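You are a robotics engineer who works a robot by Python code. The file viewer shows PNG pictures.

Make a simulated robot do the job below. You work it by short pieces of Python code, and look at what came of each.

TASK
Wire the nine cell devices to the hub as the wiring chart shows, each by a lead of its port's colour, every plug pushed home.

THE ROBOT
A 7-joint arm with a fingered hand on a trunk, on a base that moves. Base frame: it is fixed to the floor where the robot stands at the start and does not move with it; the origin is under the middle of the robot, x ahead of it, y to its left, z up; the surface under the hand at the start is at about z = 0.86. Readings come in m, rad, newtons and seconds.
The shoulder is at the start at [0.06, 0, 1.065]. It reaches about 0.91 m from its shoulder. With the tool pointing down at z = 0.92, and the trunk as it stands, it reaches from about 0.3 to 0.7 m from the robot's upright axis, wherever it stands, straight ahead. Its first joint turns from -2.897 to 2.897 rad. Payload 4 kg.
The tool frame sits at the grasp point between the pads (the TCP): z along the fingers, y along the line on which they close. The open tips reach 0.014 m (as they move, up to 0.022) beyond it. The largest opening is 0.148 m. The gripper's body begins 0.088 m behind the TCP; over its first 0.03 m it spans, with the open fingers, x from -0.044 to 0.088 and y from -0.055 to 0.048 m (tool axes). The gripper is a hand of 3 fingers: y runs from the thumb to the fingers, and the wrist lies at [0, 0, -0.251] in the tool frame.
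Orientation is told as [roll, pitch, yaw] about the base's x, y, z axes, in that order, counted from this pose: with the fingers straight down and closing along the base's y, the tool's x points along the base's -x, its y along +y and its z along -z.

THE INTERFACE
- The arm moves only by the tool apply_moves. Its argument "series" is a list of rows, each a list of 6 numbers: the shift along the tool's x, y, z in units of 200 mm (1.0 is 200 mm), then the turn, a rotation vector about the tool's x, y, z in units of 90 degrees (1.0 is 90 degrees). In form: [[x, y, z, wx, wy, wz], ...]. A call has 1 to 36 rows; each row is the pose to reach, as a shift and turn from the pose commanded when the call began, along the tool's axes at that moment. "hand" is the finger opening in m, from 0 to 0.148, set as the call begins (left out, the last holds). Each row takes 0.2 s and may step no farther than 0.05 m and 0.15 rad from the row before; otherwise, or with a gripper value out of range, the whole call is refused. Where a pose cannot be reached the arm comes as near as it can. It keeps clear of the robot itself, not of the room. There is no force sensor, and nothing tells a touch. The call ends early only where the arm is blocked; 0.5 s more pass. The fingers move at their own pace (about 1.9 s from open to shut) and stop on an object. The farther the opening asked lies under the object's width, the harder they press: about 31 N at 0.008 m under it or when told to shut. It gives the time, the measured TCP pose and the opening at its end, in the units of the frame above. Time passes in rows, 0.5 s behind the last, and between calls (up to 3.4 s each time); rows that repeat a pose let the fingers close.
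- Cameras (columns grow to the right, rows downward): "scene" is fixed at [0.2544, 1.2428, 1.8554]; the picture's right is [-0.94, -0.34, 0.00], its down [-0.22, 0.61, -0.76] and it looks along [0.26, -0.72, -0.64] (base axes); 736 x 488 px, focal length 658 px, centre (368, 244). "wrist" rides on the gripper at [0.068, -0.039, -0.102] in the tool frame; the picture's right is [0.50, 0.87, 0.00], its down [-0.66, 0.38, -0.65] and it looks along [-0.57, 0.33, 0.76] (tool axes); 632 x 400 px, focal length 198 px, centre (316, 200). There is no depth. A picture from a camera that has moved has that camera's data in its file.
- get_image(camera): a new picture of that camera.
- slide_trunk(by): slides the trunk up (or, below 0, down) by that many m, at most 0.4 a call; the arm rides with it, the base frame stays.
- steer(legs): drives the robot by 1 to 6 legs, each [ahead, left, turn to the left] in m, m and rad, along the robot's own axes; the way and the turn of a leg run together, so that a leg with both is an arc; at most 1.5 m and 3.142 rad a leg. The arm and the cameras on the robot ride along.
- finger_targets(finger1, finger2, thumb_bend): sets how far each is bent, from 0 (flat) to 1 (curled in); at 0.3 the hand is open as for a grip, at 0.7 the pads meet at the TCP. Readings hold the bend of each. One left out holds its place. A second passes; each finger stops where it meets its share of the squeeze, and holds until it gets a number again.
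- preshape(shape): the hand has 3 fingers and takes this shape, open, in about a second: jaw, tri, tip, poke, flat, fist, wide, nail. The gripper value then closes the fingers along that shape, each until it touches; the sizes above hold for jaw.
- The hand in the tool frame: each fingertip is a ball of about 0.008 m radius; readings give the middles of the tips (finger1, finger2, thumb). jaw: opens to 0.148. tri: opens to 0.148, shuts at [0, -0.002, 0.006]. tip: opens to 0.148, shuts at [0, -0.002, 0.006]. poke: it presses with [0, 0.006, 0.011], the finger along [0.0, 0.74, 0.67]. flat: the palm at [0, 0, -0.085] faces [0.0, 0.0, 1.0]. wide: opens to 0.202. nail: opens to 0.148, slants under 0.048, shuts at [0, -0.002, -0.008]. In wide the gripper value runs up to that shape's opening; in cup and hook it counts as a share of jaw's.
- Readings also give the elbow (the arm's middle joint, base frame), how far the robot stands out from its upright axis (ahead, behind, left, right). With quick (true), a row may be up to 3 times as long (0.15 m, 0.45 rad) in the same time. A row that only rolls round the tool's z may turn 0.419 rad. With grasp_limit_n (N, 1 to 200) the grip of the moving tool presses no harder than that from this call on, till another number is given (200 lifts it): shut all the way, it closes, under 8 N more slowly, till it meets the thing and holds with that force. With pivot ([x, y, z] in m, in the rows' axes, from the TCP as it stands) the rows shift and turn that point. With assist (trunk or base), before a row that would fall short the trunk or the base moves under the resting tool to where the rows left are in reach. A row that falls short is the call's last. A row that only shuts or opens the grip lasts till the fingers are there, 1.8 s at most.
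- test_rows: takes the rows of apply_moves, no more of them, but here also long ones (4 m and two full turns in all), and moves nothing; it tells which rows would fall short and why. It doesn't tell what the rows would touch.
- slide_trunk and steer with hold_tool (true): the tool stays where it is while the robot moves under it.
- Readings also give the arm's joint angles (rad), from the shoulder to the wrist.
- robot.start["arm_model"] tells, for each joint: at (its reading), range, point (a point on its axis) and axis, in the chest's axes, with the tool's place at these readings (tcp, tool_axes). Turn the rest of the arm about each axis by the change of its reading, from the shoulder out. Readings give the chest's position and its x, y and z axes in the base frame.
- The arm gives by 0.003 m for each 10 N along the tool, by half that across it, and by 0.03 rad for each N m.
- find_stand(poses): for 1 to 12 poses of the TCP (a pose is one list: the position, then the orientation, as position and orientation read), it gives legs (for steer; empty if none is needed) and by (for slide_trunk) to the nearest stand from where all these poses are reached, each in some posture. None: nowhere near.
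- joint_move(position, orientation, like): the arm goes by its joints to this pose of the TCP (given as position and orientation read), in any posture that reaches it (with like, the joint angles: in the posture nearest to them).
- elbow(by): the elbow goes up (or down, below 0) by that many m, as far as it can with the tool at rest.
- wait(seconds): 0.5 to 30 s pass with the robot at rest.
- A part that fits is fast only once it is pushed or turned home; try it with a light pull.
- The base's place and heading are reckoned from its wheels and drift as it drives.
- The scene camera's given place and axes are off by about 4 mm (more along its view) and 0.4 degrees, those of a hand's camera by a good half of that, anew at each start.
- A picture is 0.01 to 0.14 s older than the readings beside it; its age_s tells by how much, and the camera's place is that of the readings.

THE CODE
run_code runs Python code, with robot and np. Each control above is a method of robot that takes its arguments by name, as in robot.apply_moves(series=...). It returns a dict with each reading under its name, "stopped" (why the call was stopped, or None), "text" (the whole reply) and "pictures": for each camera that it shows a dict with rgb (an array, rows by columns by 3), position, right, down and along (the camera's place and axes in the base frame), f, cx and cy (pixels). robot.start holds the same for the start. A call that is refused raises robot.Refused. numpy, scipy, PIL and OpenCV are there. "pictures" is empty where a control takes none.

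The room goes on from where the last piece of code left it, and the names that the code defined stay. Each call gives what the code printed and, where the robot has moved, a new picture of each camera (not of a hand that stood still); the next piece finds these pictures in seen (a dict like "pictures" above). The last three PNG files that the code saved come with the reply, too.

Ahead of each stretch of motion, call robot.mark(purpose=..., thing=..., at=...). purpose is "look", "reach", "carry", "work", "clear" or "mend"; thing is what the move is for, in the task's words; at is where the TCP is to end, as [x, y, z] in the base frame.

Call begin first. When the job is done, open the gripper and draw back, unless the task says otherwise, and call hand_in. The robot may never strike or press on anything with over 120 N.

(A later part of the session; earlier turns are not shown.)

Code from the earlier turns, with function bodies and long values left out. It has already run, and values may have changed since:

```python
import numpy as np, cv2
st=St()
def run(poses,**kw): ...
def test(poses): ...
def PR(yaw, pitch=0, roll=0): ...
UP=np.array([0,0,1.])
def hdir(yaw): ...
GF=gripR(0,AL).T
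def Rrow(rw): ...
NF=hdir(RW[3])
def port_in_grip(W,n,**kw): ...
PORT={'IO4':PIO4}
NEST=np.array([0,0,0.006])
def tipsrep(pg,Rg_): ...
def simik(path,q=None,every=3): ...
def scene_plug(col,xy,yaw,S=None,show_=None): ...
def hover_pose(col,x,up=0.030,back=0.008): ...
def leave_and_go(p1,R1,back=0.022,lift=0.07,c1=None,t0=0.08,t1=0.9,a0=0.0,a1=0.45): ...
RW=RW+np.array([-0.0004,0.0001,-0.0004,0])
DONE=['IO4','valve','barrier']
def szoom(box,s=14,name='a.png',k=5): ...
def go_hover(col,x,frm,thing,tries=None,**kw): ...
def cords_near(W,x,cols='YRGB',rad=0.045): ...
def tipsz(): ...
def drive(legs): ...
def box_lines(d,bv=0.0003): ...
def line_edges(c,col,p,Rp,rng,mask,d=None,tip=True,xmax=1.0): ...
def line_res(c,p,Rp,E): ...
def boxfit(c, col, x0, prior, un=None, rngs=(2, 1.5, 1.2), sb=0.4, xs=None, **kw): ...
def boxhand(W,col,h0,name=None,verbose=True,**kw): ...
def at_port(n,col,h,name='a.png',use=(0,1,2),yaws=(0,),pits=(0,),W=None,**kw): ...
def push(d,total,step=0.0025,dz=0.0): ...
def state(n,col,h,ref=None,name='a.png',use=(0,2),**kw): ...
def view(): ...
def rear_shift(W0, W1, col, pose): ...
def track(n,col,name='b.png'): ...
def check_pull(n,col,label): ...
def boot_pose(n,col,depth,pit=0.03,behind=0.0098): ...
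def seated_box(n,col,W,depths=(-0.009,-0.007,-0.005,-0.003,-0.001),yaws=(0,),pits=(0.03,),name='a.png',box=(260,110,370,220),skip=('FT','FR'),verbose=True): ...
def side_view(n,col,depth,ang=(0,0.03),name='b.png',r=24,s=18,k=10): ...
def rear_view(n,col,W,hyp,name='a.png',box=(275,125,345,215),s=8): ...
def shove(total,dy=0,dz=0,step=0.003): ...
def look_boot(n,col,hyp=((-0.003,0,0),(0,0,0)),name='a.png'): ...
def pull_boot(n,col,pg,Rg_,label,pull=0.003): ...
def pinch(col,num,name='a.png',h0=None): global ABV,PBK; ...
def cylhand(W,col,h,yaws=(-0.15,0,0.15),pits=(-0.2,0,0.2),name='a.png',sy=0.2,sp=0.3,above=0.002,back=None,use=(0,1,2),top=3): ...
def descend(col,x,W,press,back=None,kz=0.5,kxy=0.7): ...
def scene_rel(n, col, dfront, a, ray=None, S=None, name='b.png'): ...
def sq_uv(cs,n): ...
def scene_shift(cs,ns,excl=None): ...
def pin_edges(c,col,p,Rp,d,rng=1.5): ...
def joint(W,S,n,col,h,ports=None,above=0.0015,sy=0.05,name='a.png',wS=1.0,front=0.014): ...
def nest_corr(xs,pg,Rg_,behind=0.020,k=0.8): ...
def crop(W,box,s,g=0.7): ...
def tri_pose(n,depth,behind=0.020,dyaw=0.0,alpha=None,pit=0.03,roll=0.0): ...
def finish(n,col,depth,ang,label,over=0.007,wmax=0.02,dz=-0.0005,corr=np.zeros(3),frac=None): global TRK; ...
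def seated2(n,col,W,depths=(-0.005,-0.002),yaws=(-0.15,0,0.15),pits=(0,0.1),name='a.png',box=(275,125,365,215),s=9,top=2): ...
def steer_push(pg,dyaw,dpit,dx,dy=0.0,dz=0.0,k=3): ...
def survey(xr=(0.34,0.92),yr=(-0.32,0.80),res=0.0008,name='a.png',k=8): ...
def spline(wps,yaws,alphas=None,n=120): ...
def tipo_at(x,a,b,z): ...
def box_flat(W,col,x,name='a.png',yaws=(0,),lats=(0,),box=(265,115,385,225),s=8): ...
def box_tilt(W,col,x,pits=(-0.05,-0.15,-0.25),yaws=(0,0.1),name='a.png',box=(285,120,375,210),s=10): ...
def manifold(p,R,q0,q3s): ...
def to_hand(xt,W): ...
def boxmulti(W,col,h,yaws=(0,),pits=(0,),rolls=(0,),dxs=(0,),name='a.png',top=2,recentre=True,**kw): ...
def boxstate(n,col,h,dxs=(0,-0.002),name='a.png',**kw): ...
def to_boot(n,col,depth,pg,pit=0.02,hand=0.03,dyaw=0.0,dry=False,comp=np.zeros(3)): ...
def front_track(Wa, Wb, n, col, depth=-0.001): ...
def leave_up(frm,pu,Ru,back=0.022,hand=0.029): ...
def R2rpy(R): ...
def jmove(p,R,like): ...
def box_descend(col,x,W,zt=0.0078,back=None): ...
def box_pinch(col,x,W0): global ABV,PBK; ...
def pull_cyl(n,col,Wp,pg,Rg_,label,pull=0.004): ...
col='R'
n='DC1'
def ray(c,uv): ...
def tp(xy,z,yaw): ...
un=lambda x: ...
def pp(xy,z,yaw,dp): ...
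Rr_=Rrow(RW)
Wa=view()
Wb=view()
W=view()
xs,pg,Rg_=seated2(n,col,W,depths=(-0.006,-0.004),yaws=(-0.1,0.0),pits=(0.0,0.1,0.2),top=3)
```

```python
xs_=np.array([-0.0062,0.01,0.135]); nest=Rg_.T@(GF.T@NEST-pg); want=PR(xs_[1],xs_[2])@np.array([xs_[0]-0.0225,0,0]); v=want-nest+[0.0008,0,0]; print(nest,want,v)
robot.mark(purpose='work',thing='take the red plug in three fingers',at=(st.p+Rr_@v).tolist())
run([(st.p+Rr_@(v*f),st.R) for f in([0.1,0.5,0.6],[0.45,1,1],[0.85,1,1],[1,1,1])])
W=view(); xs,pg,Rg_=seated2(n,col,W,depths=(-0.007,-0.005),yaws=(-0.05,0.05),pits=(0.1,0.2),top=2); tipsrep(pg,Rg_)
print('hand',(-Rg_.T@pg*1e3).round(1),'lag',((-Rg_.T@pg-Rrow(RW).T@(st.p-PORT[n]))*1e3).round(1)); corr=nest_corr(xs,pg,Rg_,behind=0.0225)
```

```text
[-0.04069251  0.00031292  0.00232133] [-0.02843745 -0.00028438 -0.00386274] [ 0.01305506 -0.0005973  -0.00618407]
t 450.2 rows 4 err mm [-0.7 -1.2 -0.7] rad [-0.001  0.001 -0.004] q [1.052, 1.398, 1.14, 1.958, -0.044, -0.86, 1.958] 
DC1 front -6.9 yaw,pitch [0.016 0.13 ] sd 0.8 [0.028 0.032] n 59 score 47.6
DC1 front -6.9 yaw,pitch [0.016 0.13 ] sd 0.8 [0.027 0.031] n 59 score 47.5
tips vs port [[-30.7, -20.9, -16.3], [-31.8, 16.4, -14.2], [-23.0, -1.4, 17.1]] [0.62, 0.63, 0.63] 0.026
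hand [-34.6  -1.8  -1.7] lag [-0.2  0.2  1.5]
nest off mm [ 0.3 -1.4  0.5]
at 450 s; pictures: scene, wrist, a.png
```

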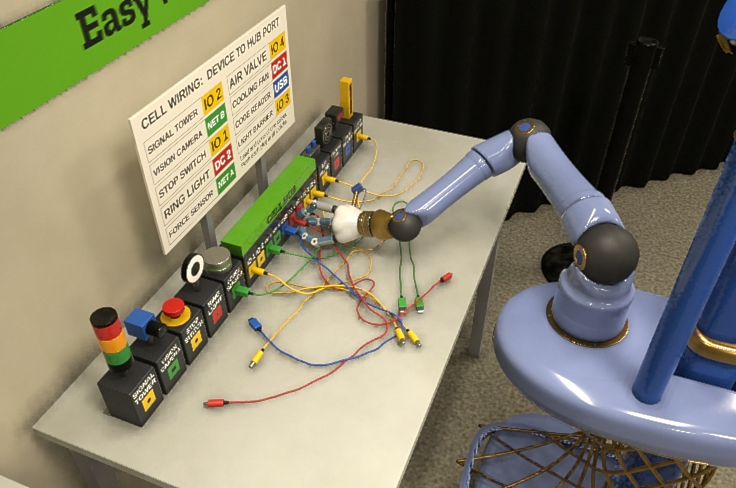

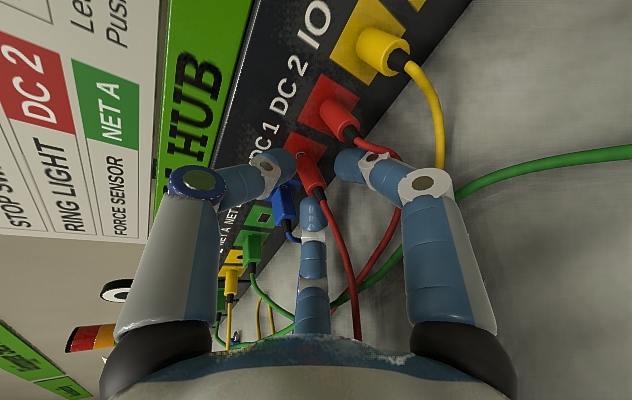

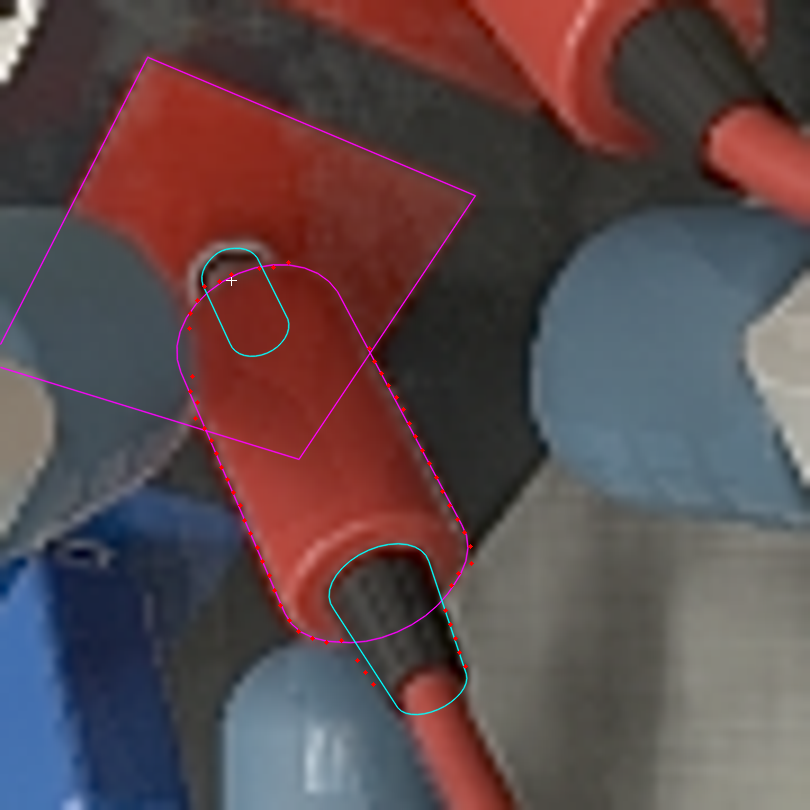

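```python
robot.mark(purpose='work',thing='push the red plug home in hub port DC 1',at=(st.p+NF*0.008).tolist())
run([(st.p+Rr_@np.array([0.0005,0.0015,0.0]),st.R)]*3,hand=0.0)
W0=view(); xs,pg,Rg_=seated2(n,col,W0,depths=(-0.007,-0.005),yaws=(-0.05,0.05),pits=(0.0,0.12),top=3); tipsrep(pg,Rg_); corr=nest_corr(xs,pg,Rg_,behind=0.0225)
print('hand',(-Rg_.T@pg*1e3).round(1),'lag',((-Rg_.T@pg-Rrow(RW).T@(st.p-PORT[n]))*1e3).round(1))
```

```text
t 451.3 rows 3 err mm [0.8 0.3 0.5] rad [-0.003 -0.001 -0.002] q [1.049, 1.4, 1.14, 1.957, -0.045, -0.862, 1.957] 
DC1 front -5.7 yaw,pitch [-0.003  0.137] sd 1.4 [0.051 0.054] n 35 score 17.9
DC1 front -2.9 yaw,pitch [-0.131  0.239] sd 0.9 [0.062 0.06 ] n 35 score 16.1
DC1 front -5.4 yaw,pitch [-0.017  0.151] sd 1.4 [0.054 0.057] n 34 score 15.8
tips vs port [[-30.6, -11.2, -8.9], [-29.6, 11.9, -8.0], [-26.9, -0.2, 8.6]] [0.68, 0.67, 0.67] 0.0106
nest off mm [-0.2 -0.   0.6]
hand [-34.    0.   -1.8] lag [-0.1  0.5  1.5]
at 451 s; pictures: scene, wrist, a.png
```

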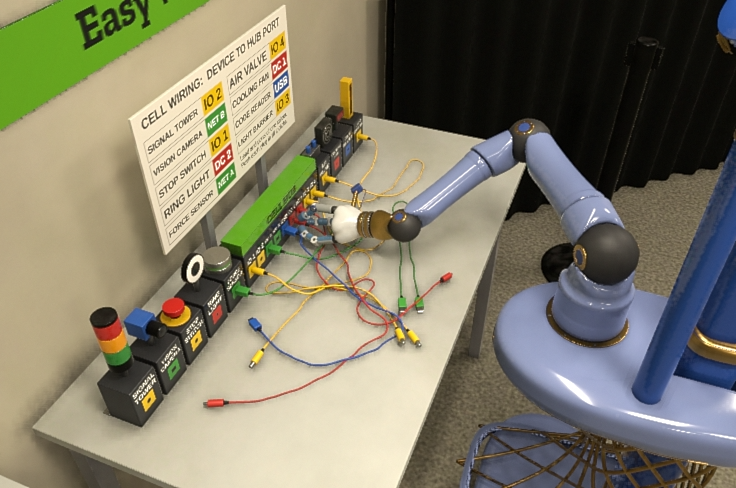

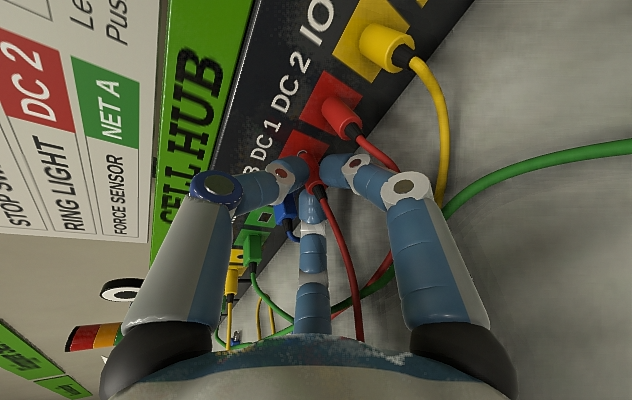

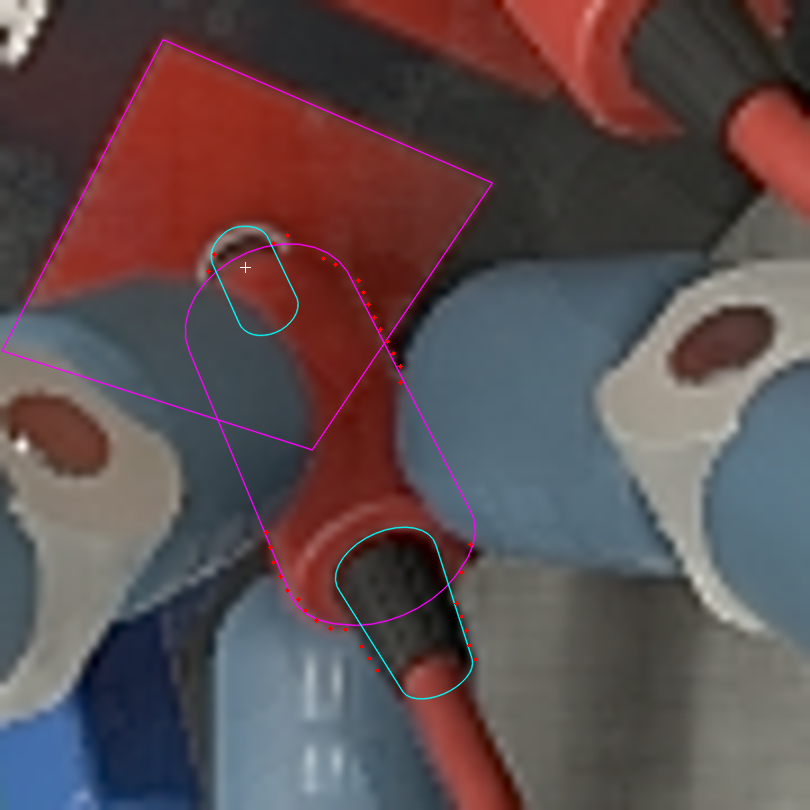

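```python
steer_push(pg,0.0,-0.13,0.0025,k=4)
W1=view(); xs,pg,Rg_=seated2(n,col,W1,depths=(-0.007,-0.005,-0.003),yaws=(-0.05,0.05),pits=(0.0,0.1),top=3); tipsrep(pg,Rg_); corr=nest_corr(xs,pg,Rg_,behind=0.0225)
print('hand',(-Rg_.T@pg*1e3).round(1),'lag',((-Rg_.T@pg-Rrow(RW).T@(st.p-PORT[n]))*1e3).round(1))
```

```text
t 452.3 rows 4 err mm [-2.7 -0.9  0.9] rad [-0.004 -0.004 -0.001] q [1.012, 1.272, 1.131, 1.936, 0.199, -0.77, 1.902] 
DC1 front -5.9 yaw,pitch [-0.006  0.029] sd 1.3 [0.052 0.057] n 33 score 23.8
DC1 front -3.1 yaw,pitch [-0.093  0.128] sd 1.0 [0.07  0.078] n 36 score 16.2
DC1 front -3.4 yaw,pitch [-0.087  0.12 ] sd 1.0 [0.068 0.075] n 36 score 16.0
tips vs port [[-29.7, -10.7, -5.5], [-29.8, 10.9, -5.4], [-24.7, 0.6, 10.4]] [0.68, 0.68, 0.67] 0.0112
nest off mm [1.8 0.3 0.6]
hand [-32.2   0.5   2. ] lag [-1.   1.   0.8]
at 452 s; pictures: scene, wrist, a.png
```

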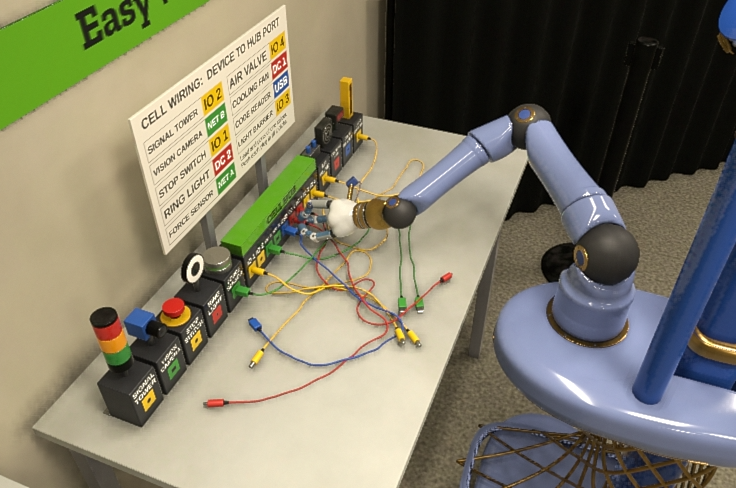

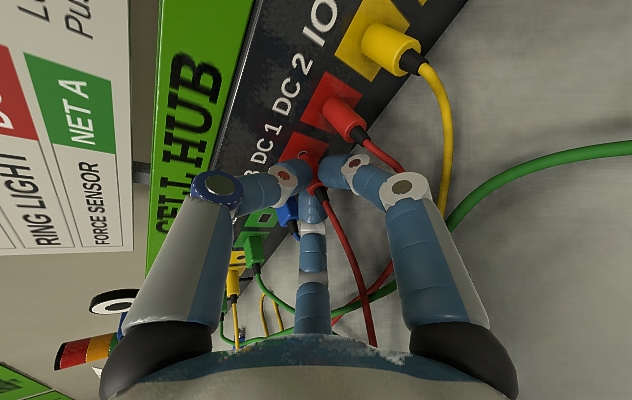

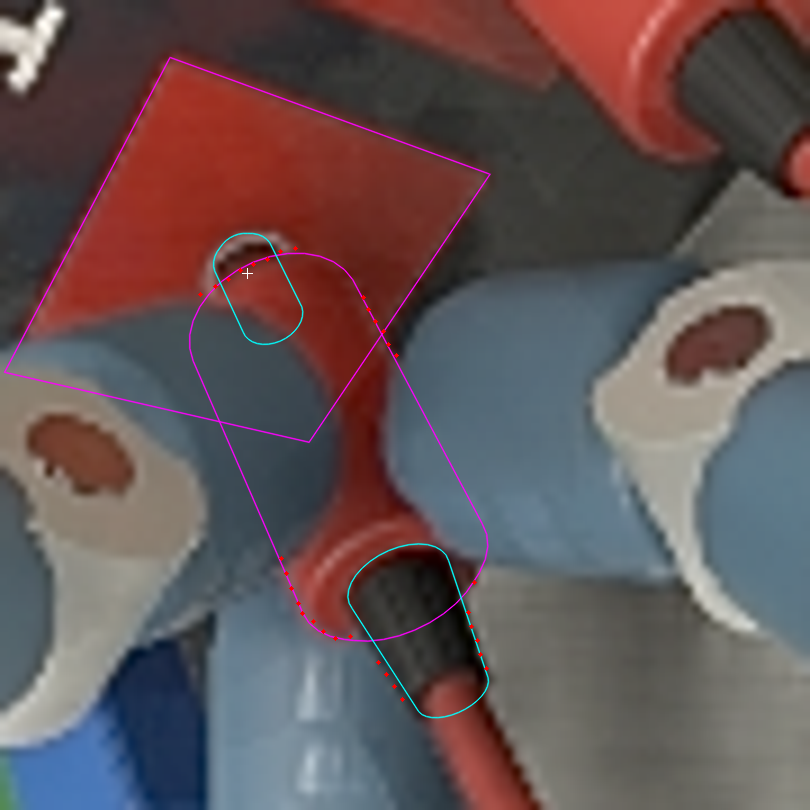

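```python
shove(0.0115,0.0,0.001)
W3=view(); xs,pg,Rg_=seated2(n,col,W3,depths=(-0.005,-0.003,-0.001,0),yaws=(-0.05,0.05),pits=(-0.03,0.06),top=3); tipsrep(pg,Rg_); corr=nest_corr(xs,pg,Rg_,behind=0.0225)
print('hand',(-Rg_.T@pg*1e3).round(1),'lag',((-Rg_.T@pg-Rrow(RW).T@(st.p-PORT[n]))*1e3).round(1),rear_shift(W1,W3,col,(pg,Rg_)))
```

```text
t 453.3 rows 4 err mm [-6.5  0.2  1.6] rad [-0.004  0.002 -0.   ] q [0.993, 1.267, 1.127, 1.902, 0.222, -0.747, 1.895] 
DC1 front 0.1 yaw,pitch [-0.013  0.006] sd 0.8 [0.047 0.051] n 36 score 23.4
DC1 front -0.0 yaw,pitch [-0.006 -0.002] sd 0.8 [0.044 0.048] n 36 score 23.0
DC1 front -0.1 yaw,pitch [-0.003 -0.006] sd 0.8 [0.041 0.046] n 37 score 23.0
tips vs port [[-23.1, -11.2, -4.4], [-23.2, 11.8, -5.3], [-19.1, 0.4, 10.8]] [0.68, 0.68, 0.67] 0.0113
nest off mm [2.9 0.1 1.4]
hand [-25.1   0.4   3.5] lag [-5.3  0.9  1.3] (np.float64(-0.0011013682541494128), np.float64(-0.7057930730071805), np.float64(0.9729435842426702))
at 453 s; pictures: scene, wrist, a.png
```

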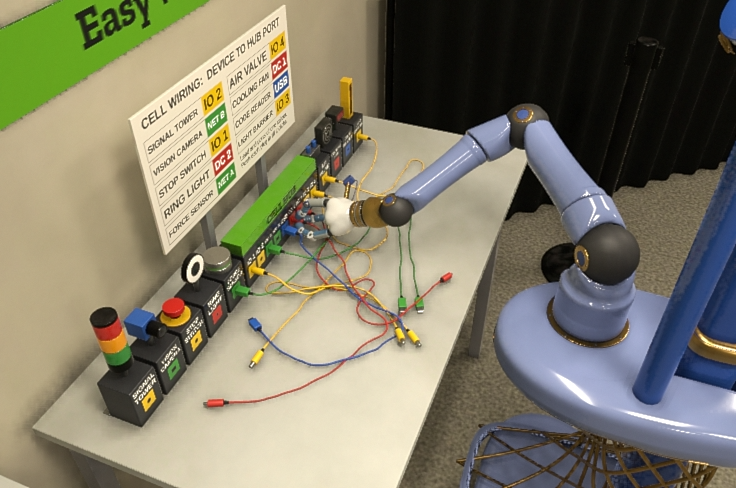

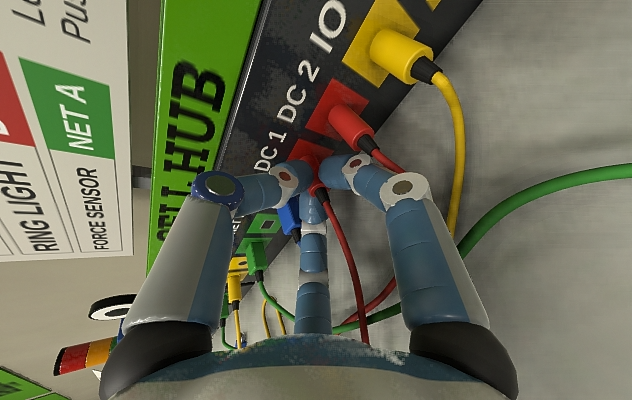

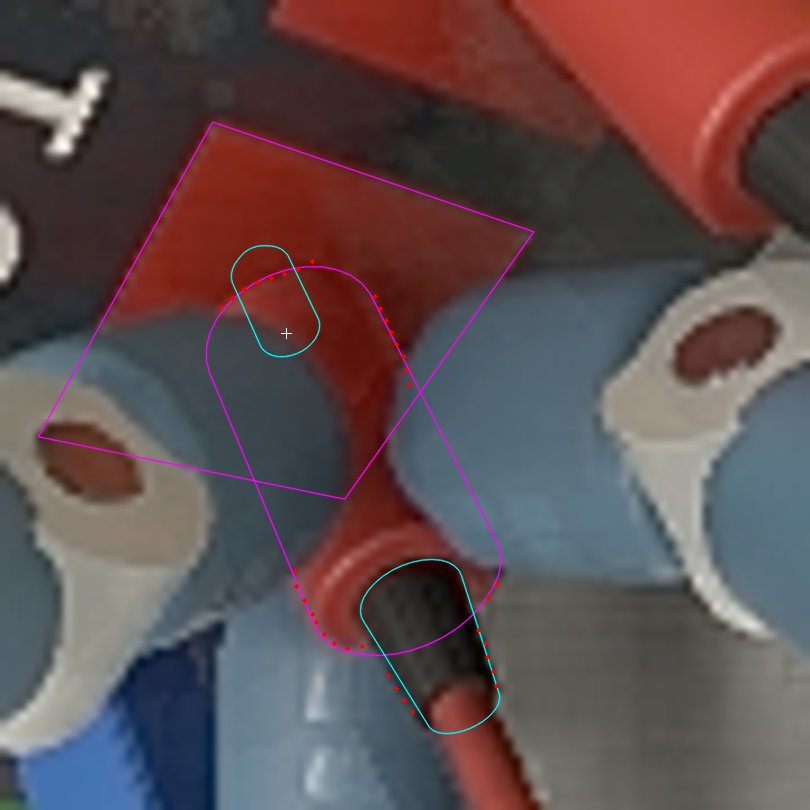

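```python
W4,xs,pg,Rg_=pull_cyl(n,col,W3,pg,Rg_,'hub port DC 1',pull=0.0045)
S=survey(name='b.png')
```

```text
t 454.0 rows 2 err mm [2.1 0.  0.3] rad [-0.004  0.001 -0.002] q [1.002, 1.265, 1.131, 1.918, 0.216, -0.757, 1.897] 
DC1 front -0.3 yaw,pitch [ 0.02  -0.031] sd 0.9 [0.045 0.049] n 30 score 19.5
DC1 front -0.3 yaw,pitch [ 0.014 -0.022] sd 0.9 [0.047 0.051] n 32 score 19.1
DC1 front -0.4 yaw,pitch [ 0.022 -0.033] sd 0.9 [0.045 0.049] n 30 score 19.0
tips vs port [[-24.2, -10.5, -3.2], [-24.3, 11.9, -4.7], [-17.9, 0.5, 10.2]] [0.68, 0.68, 0.67] 0.011
hand moved [-1.2 -0.2 -0.1] lag [3.3 0.2 0.5] plug vs hand (np.float64(0.0011932672814040951), np.float64(0.3731863964506485), np.float64(0.9840984183934288))
at 454 s; pictures: scene, wrist, a.png, b.png
```

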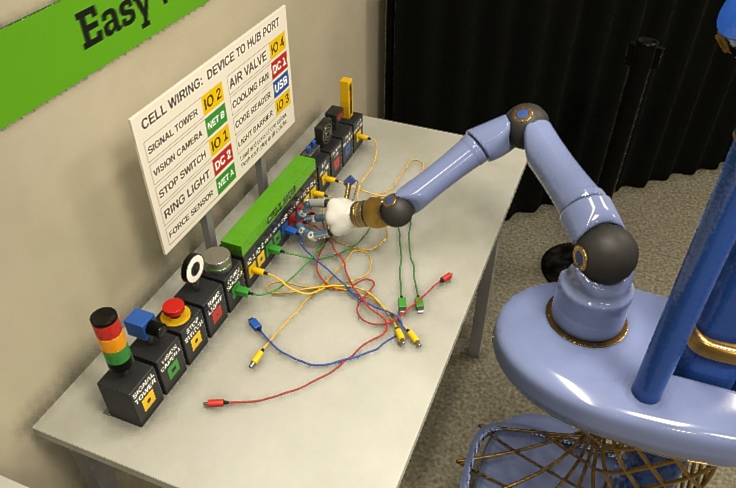

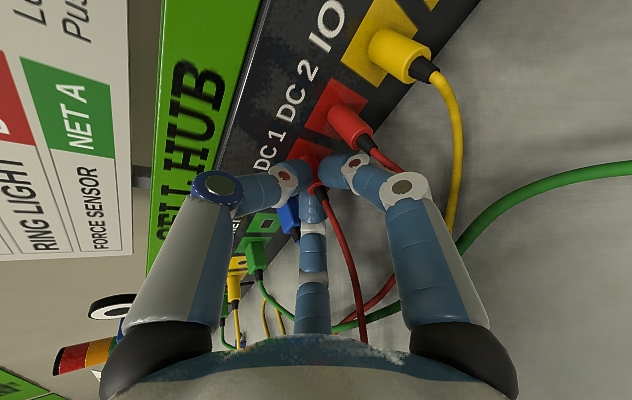

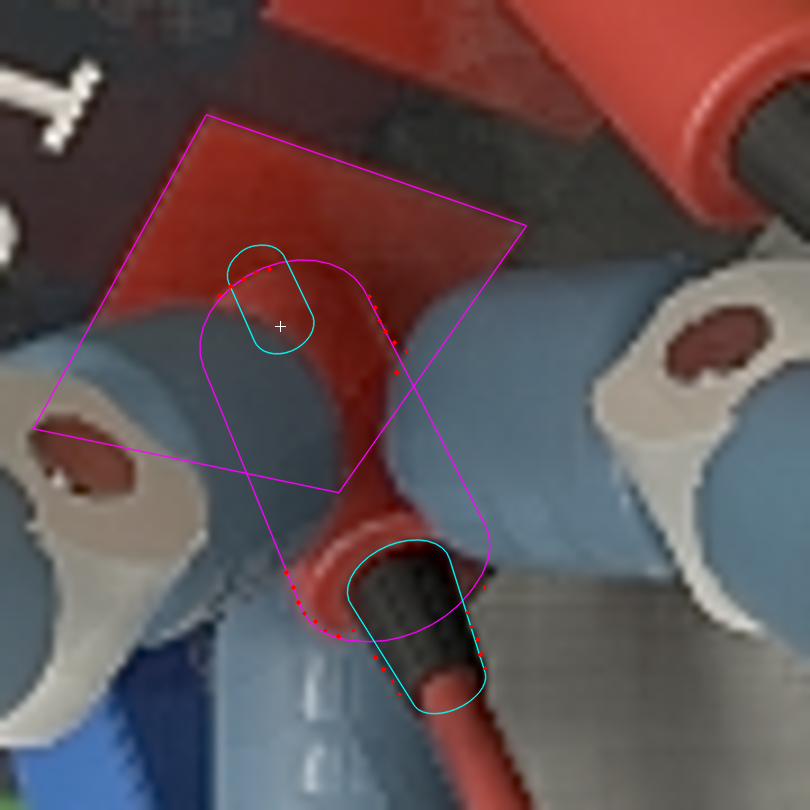

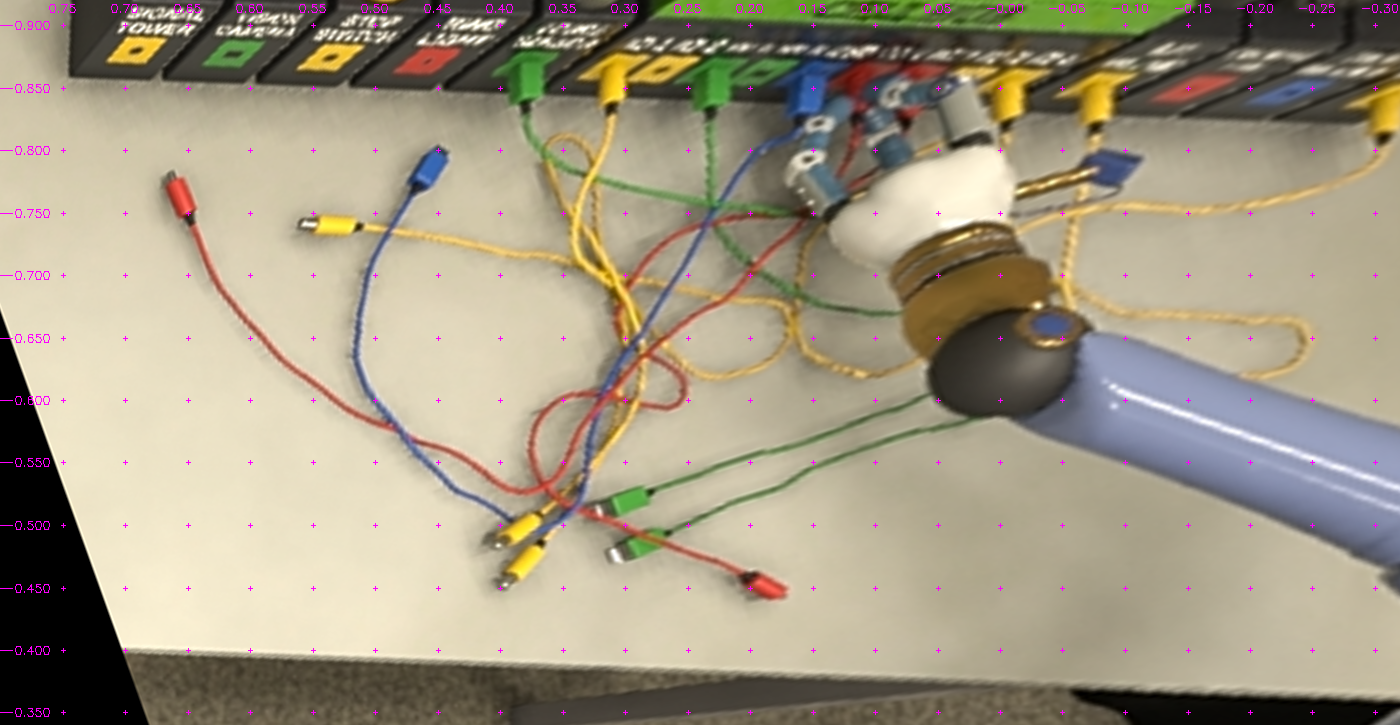

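```python
DONE.append('DC1')
S=szoom((325,270,430,365),12,'a.png',k=16); szoom((235,235,345,335),11,'b.png',k=16); szoom((290,325,400,390),11,'c.png',k=16);
```

```text
at 454 s; pictures: a.png, b.png, c.png
```

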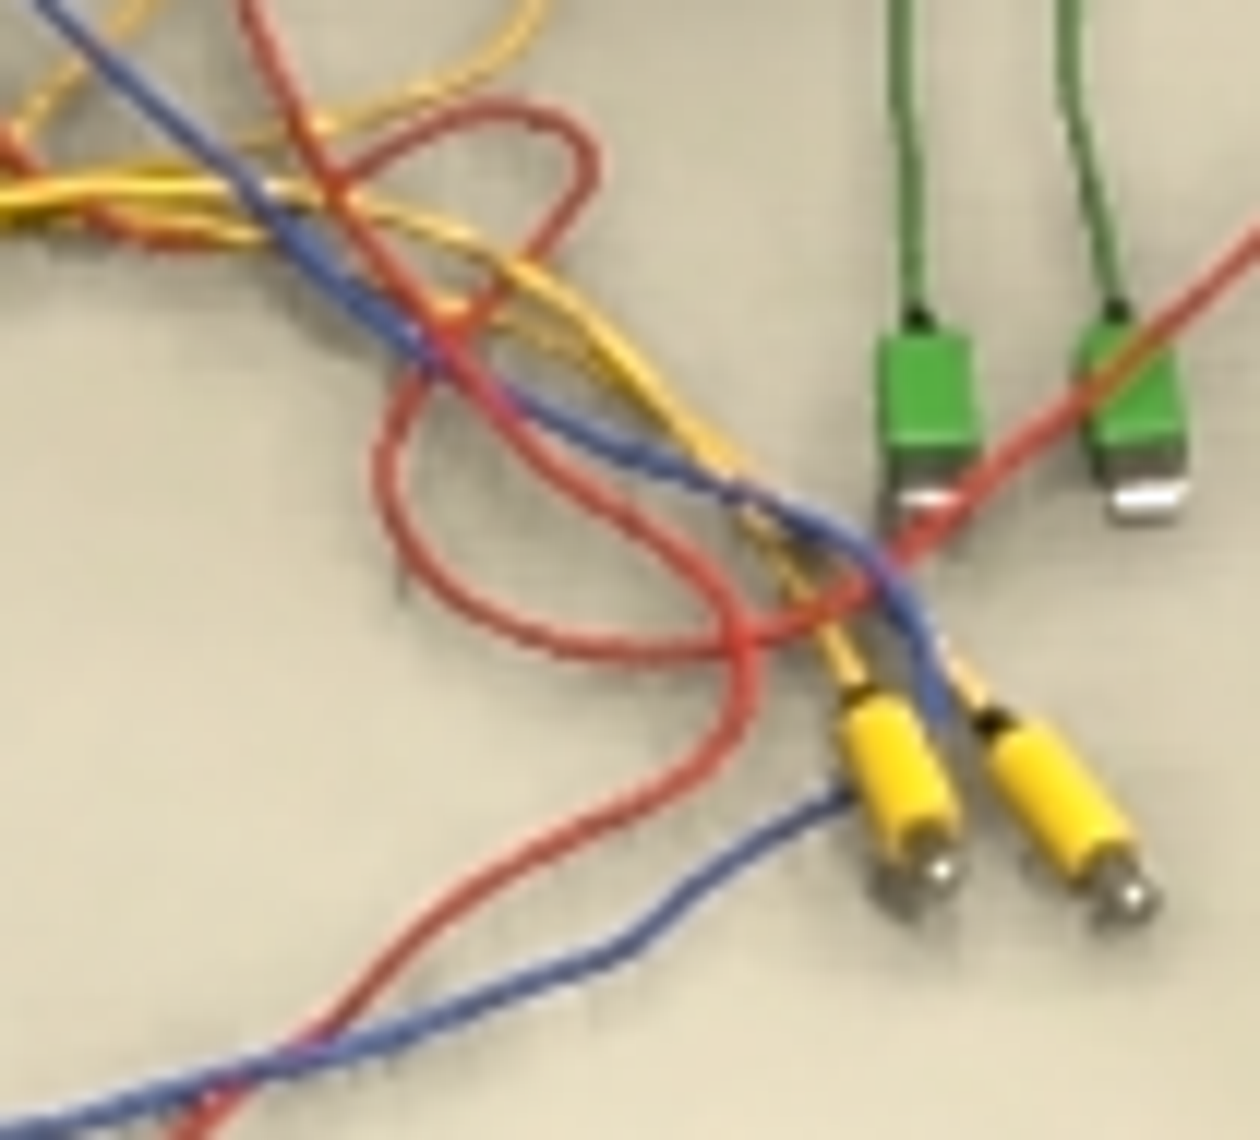

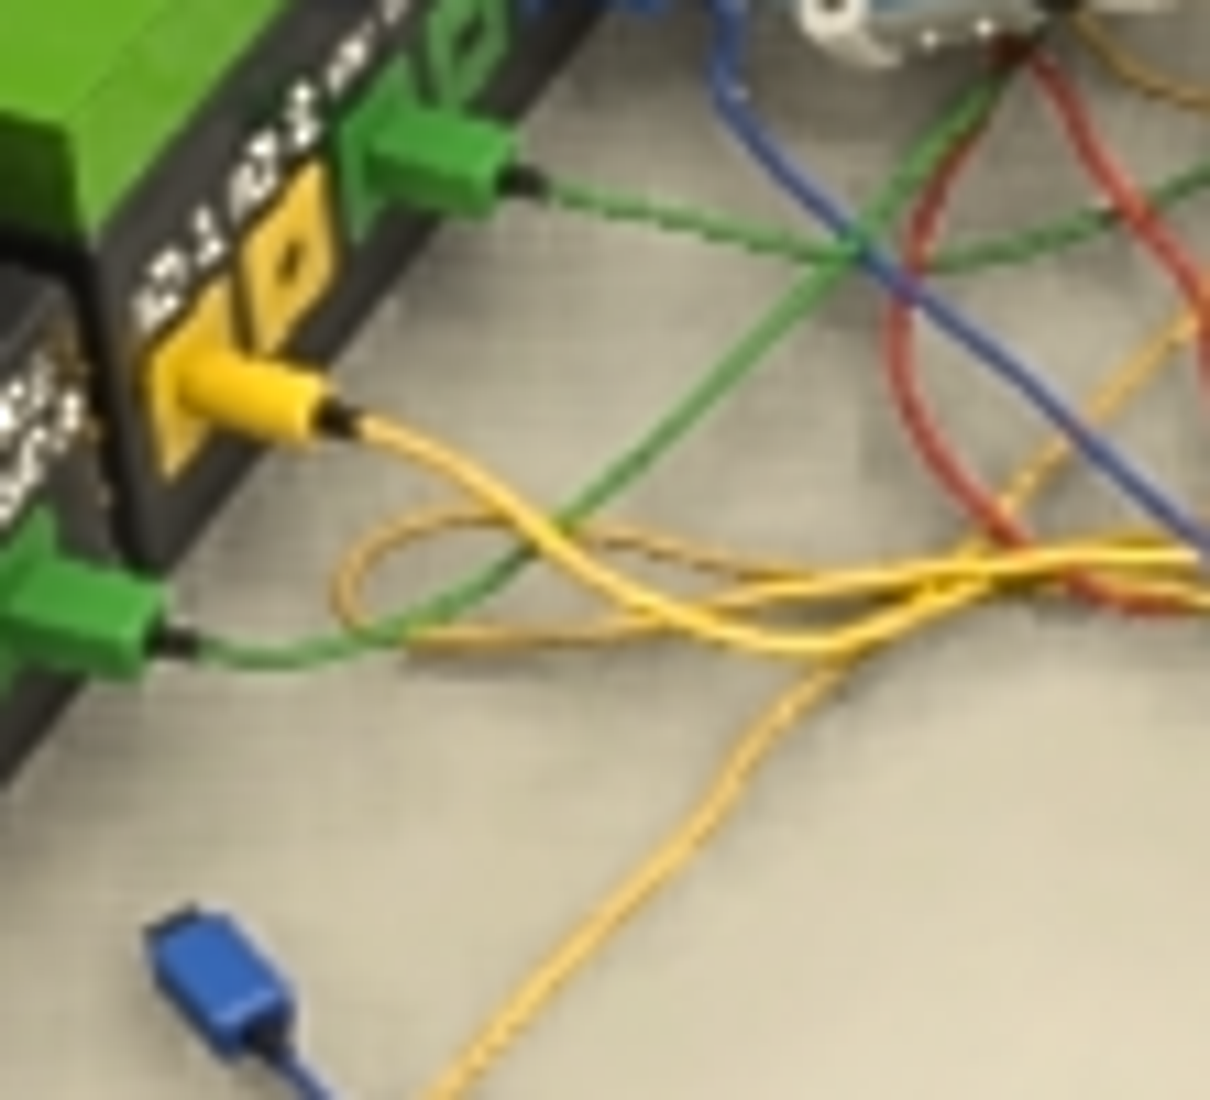

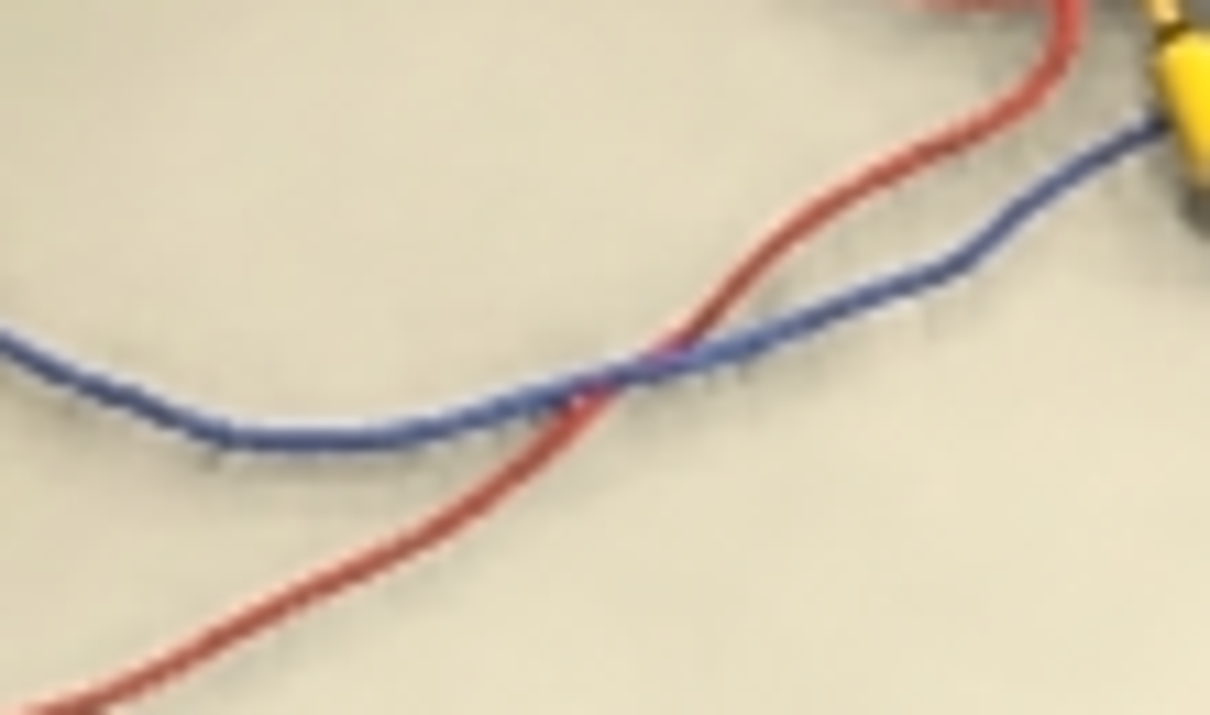

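```python
col='B'; n='reader'
x=scene_plug('B',(0.794,0.45),-0.55,S=S,show_='b.png')+[.001,.002,0]
p1,R1=hover_pose(col,x,up=0.034)
for t in [dict(back=0.03),dict(back=0.03,c1=0.06*UP,t1=1.0)]:
    path=leave_and_go(p1,R1,**t); r=test(path+[(p1-0.035*UP+0.008*hdir(x[2]),R1)]); q=simik(path)
```

```text
scene plug [ 0.7927  0.4517 -0.663 ] 0.23
every row is in reach
fingertips at the last pose, as now bent (base frame): [[0.772, 0.457, 0.871], [0.785, 0.474, 0.871], [0.787, 0.459, 0.882]]
0 [ 1.01  1.27  1.13  1.93  0.21 -0.76  1.9 ] 0.0
3 [ 1.07  1.14  1.16  2.07  0.35 -0.77  1.89] 0.0
6 [ 0.75  0.91  1.23  1.92  1.26 -0.94  1.62] 0.0
9 [ 0.32  0.98  1.18  1.63  1.45 -1.28  1.78] 0.0
12 [-0.09  1.17  1.08  1.18  1.46 -1.48  1.87] 0.0
13 [-0.1   1.19  1.06  1.15  1.45 -1.47  1.86] 0.0
every row is in reach
fingertips at the last pose, as now bent (base frame): [[0.772, 0.457, 0.871], [0.785, 0.474, 0.871], [0.787, 0.459, 0.882]]
0 [ 1.01  1.27  1.13  1.93  0.21 -0.76  1.9 ] 0.0
3 [ 1.07  1.14  1.16  2.07  0.35 -0.77  1.89] 0.0
6 [ 0.76  0.91  1.22  1.9   1.27 -0.9   1.58] 0.0
9 [ 0.33  0.98  1.17  1.62  1.44 -1.23  1.72] 0.0
12 [-0.07  1.16  1.07  1.2   1.46 -1.45  1.84] 0.0
13 [-0.1   1.19  1.05  1.15  1.46 -1.46  1.87] 0.0
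at 454 s; pictures: scene, wrist, b.png
```

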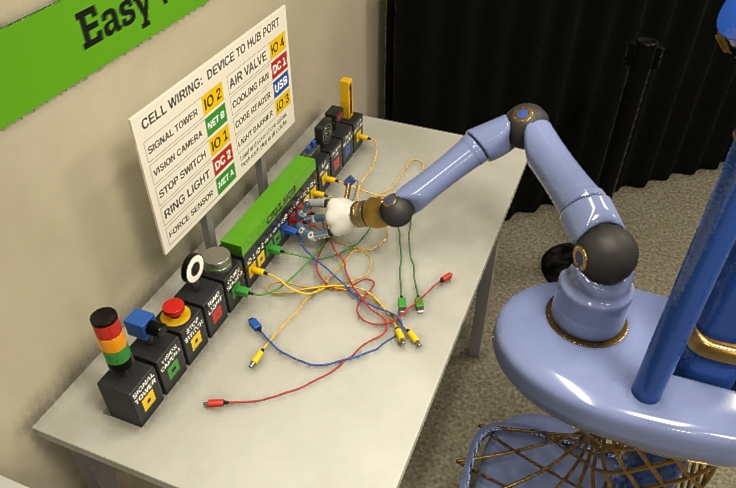

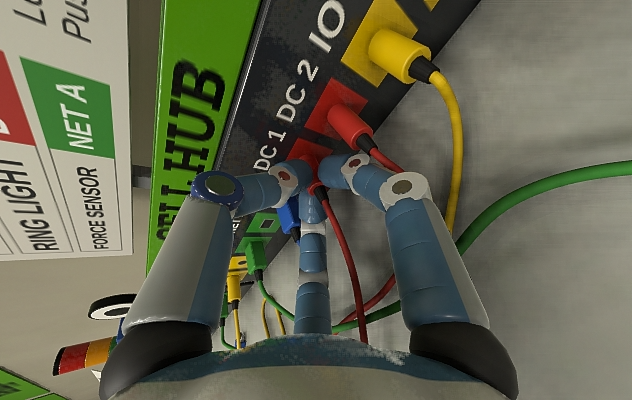

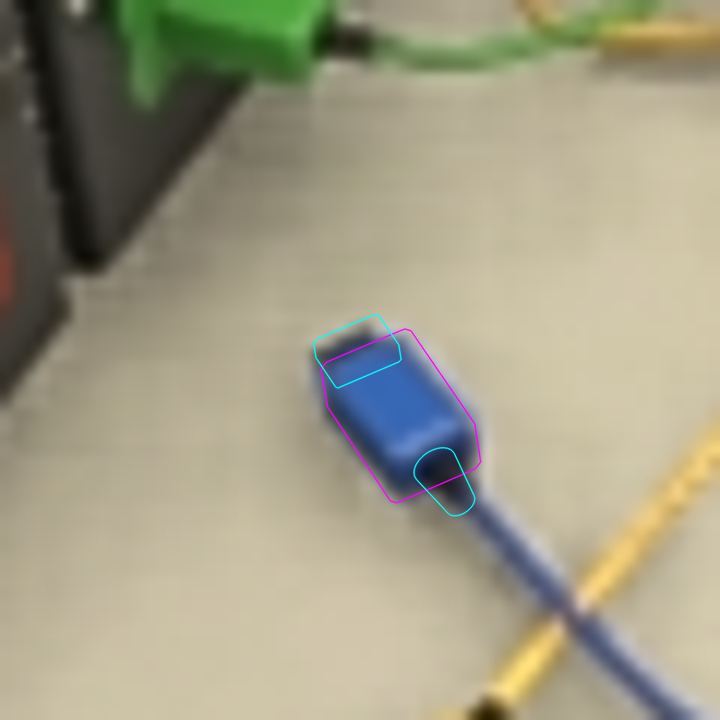

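```python
ok=go_hover(col,x,'hub DC 1','blue plug for the code reader',back=0.03)
if ok:
    W=view(); x=box_flat(W,col,x,yaws=(-0.08,0,0.08),lats=(-0.002,0,0.002)); cords_near(W,x,'YG'); side_view('DC1','R',0.0,(0,0));
```

```text
t 455.9 rows 3 err mm [2.2 0.3 0.2] rad [-0.004  0.001 -0.002] q [1.063, 1.25, 1.143, 2.035, 0.194, -0.813, 1.915] 
t 458.8 rows 11 err mm [-1.4 -0.6  0.4] rad [-0.003  0.006  0.   ] q [-0.131, 1.162, 0.977, 1.141, 1.52, -1.421, 1.862] 
flat [ 0.7923  0.4529 -0.632 ] score 52.6 n 65 rms 0.24
[('Y', -55, [-40.0, -36.0]), ('Y', -45, [-44.0, -37.0])]
at 460 s; pictures: scene, wrist, a.png, b.png
```

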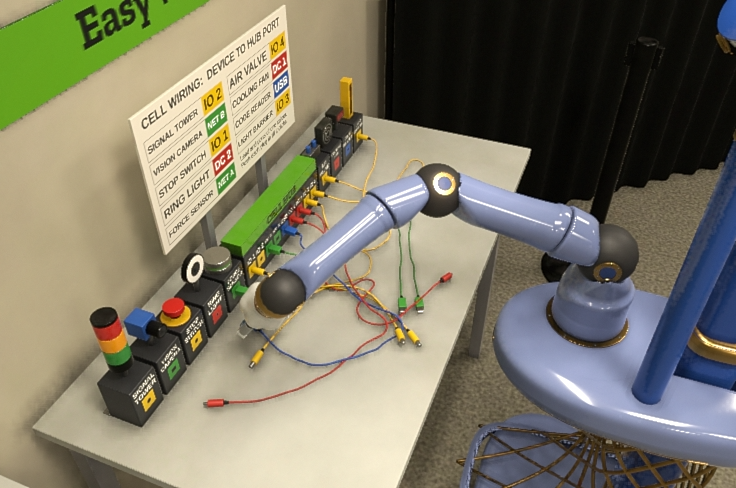

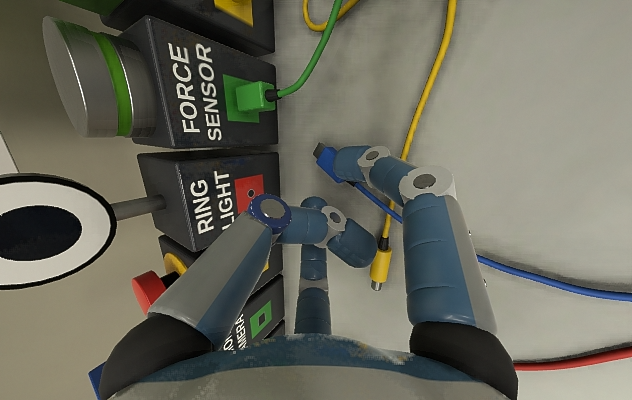

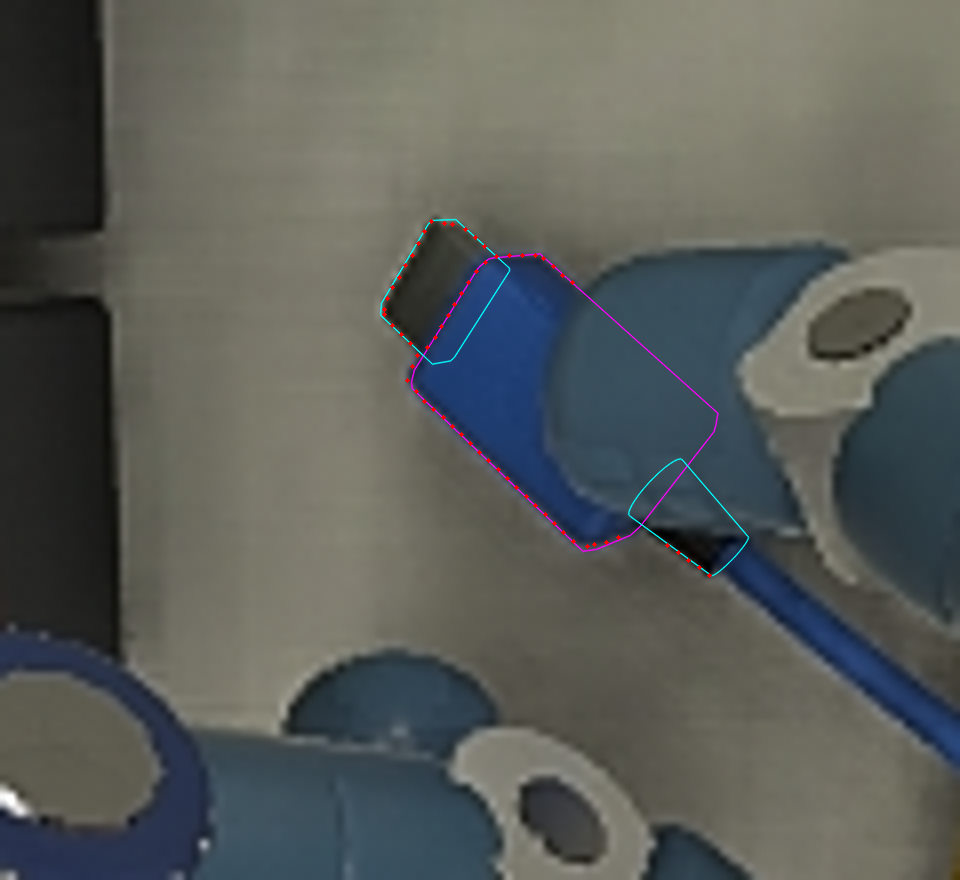

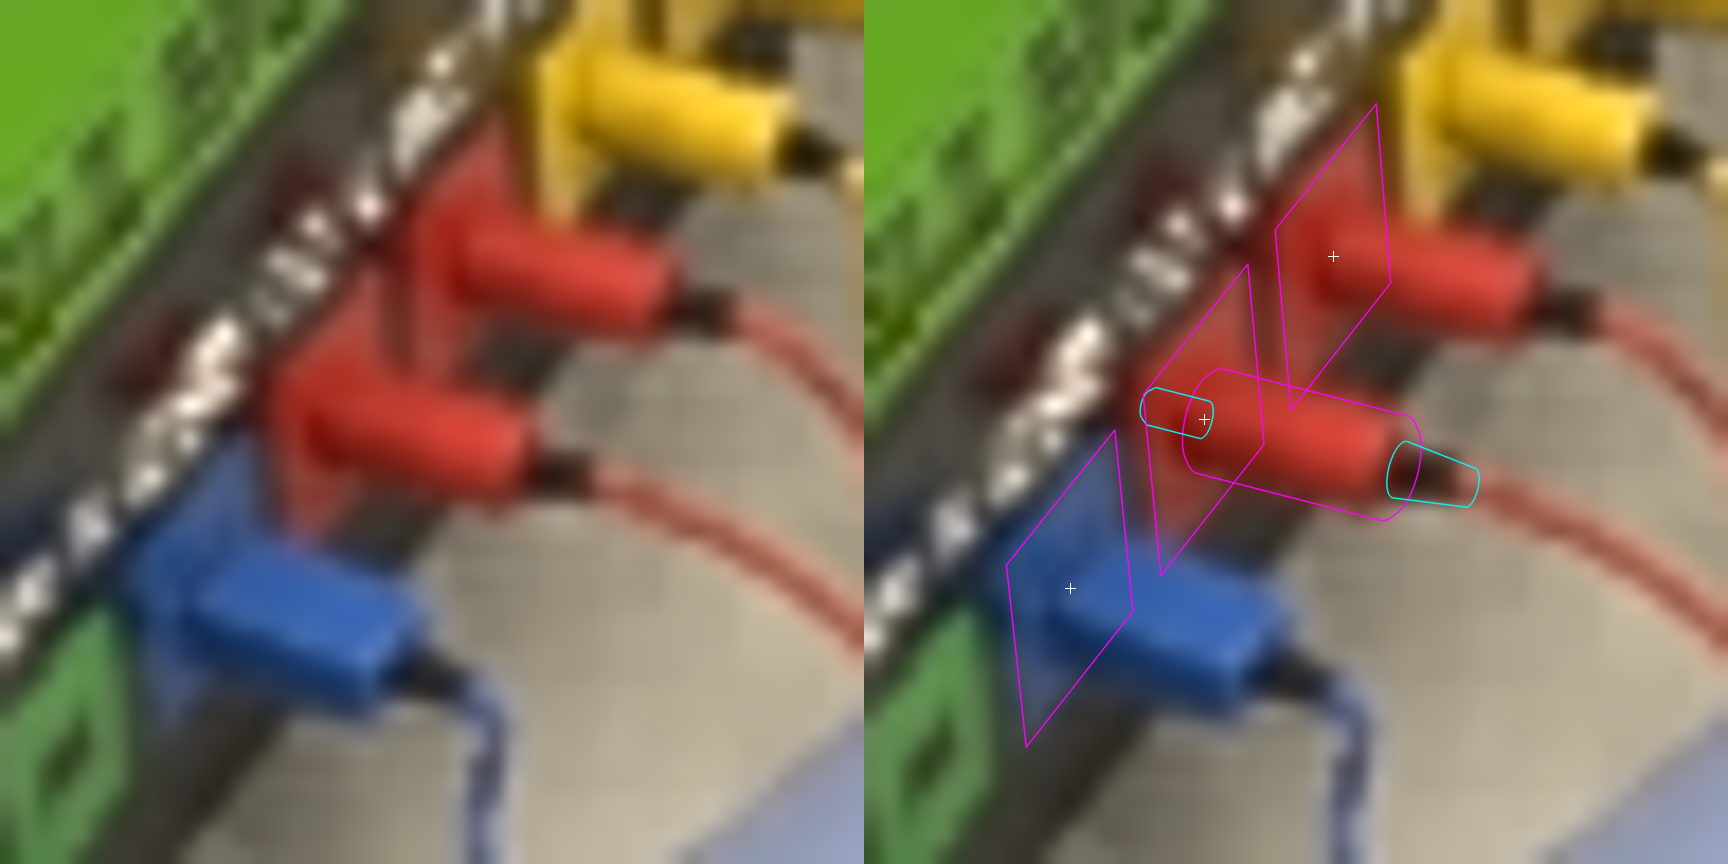

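```python
W,x,q=box_descend(col,x,W,zt=0.0072)
```

```text
t 461.5 rows 5 err mm [-1.1  0.3  0.9] rad [-0.002  0.001 -0.003] q [-0.113, 1.199, 0.949, 1.175, 1.482, -1.36, 1.887] 
tips [[-4.3, -20.6, -9.7], [-4.8, 18.7, -9.9]] above table [9.5 9.2] [0.63, 0.63, 1.0]
flat [ 0.7931  0.4539 -0.6382] score 72.9 n 109 rms 0.30
tips in plug frame [[-22.7, -22.3, 9.2], [-23.3, 17.0, 8.9]] hand z 19.0 cmd 18.4
at 461 s; pictures: scene, wrist, a.png
```

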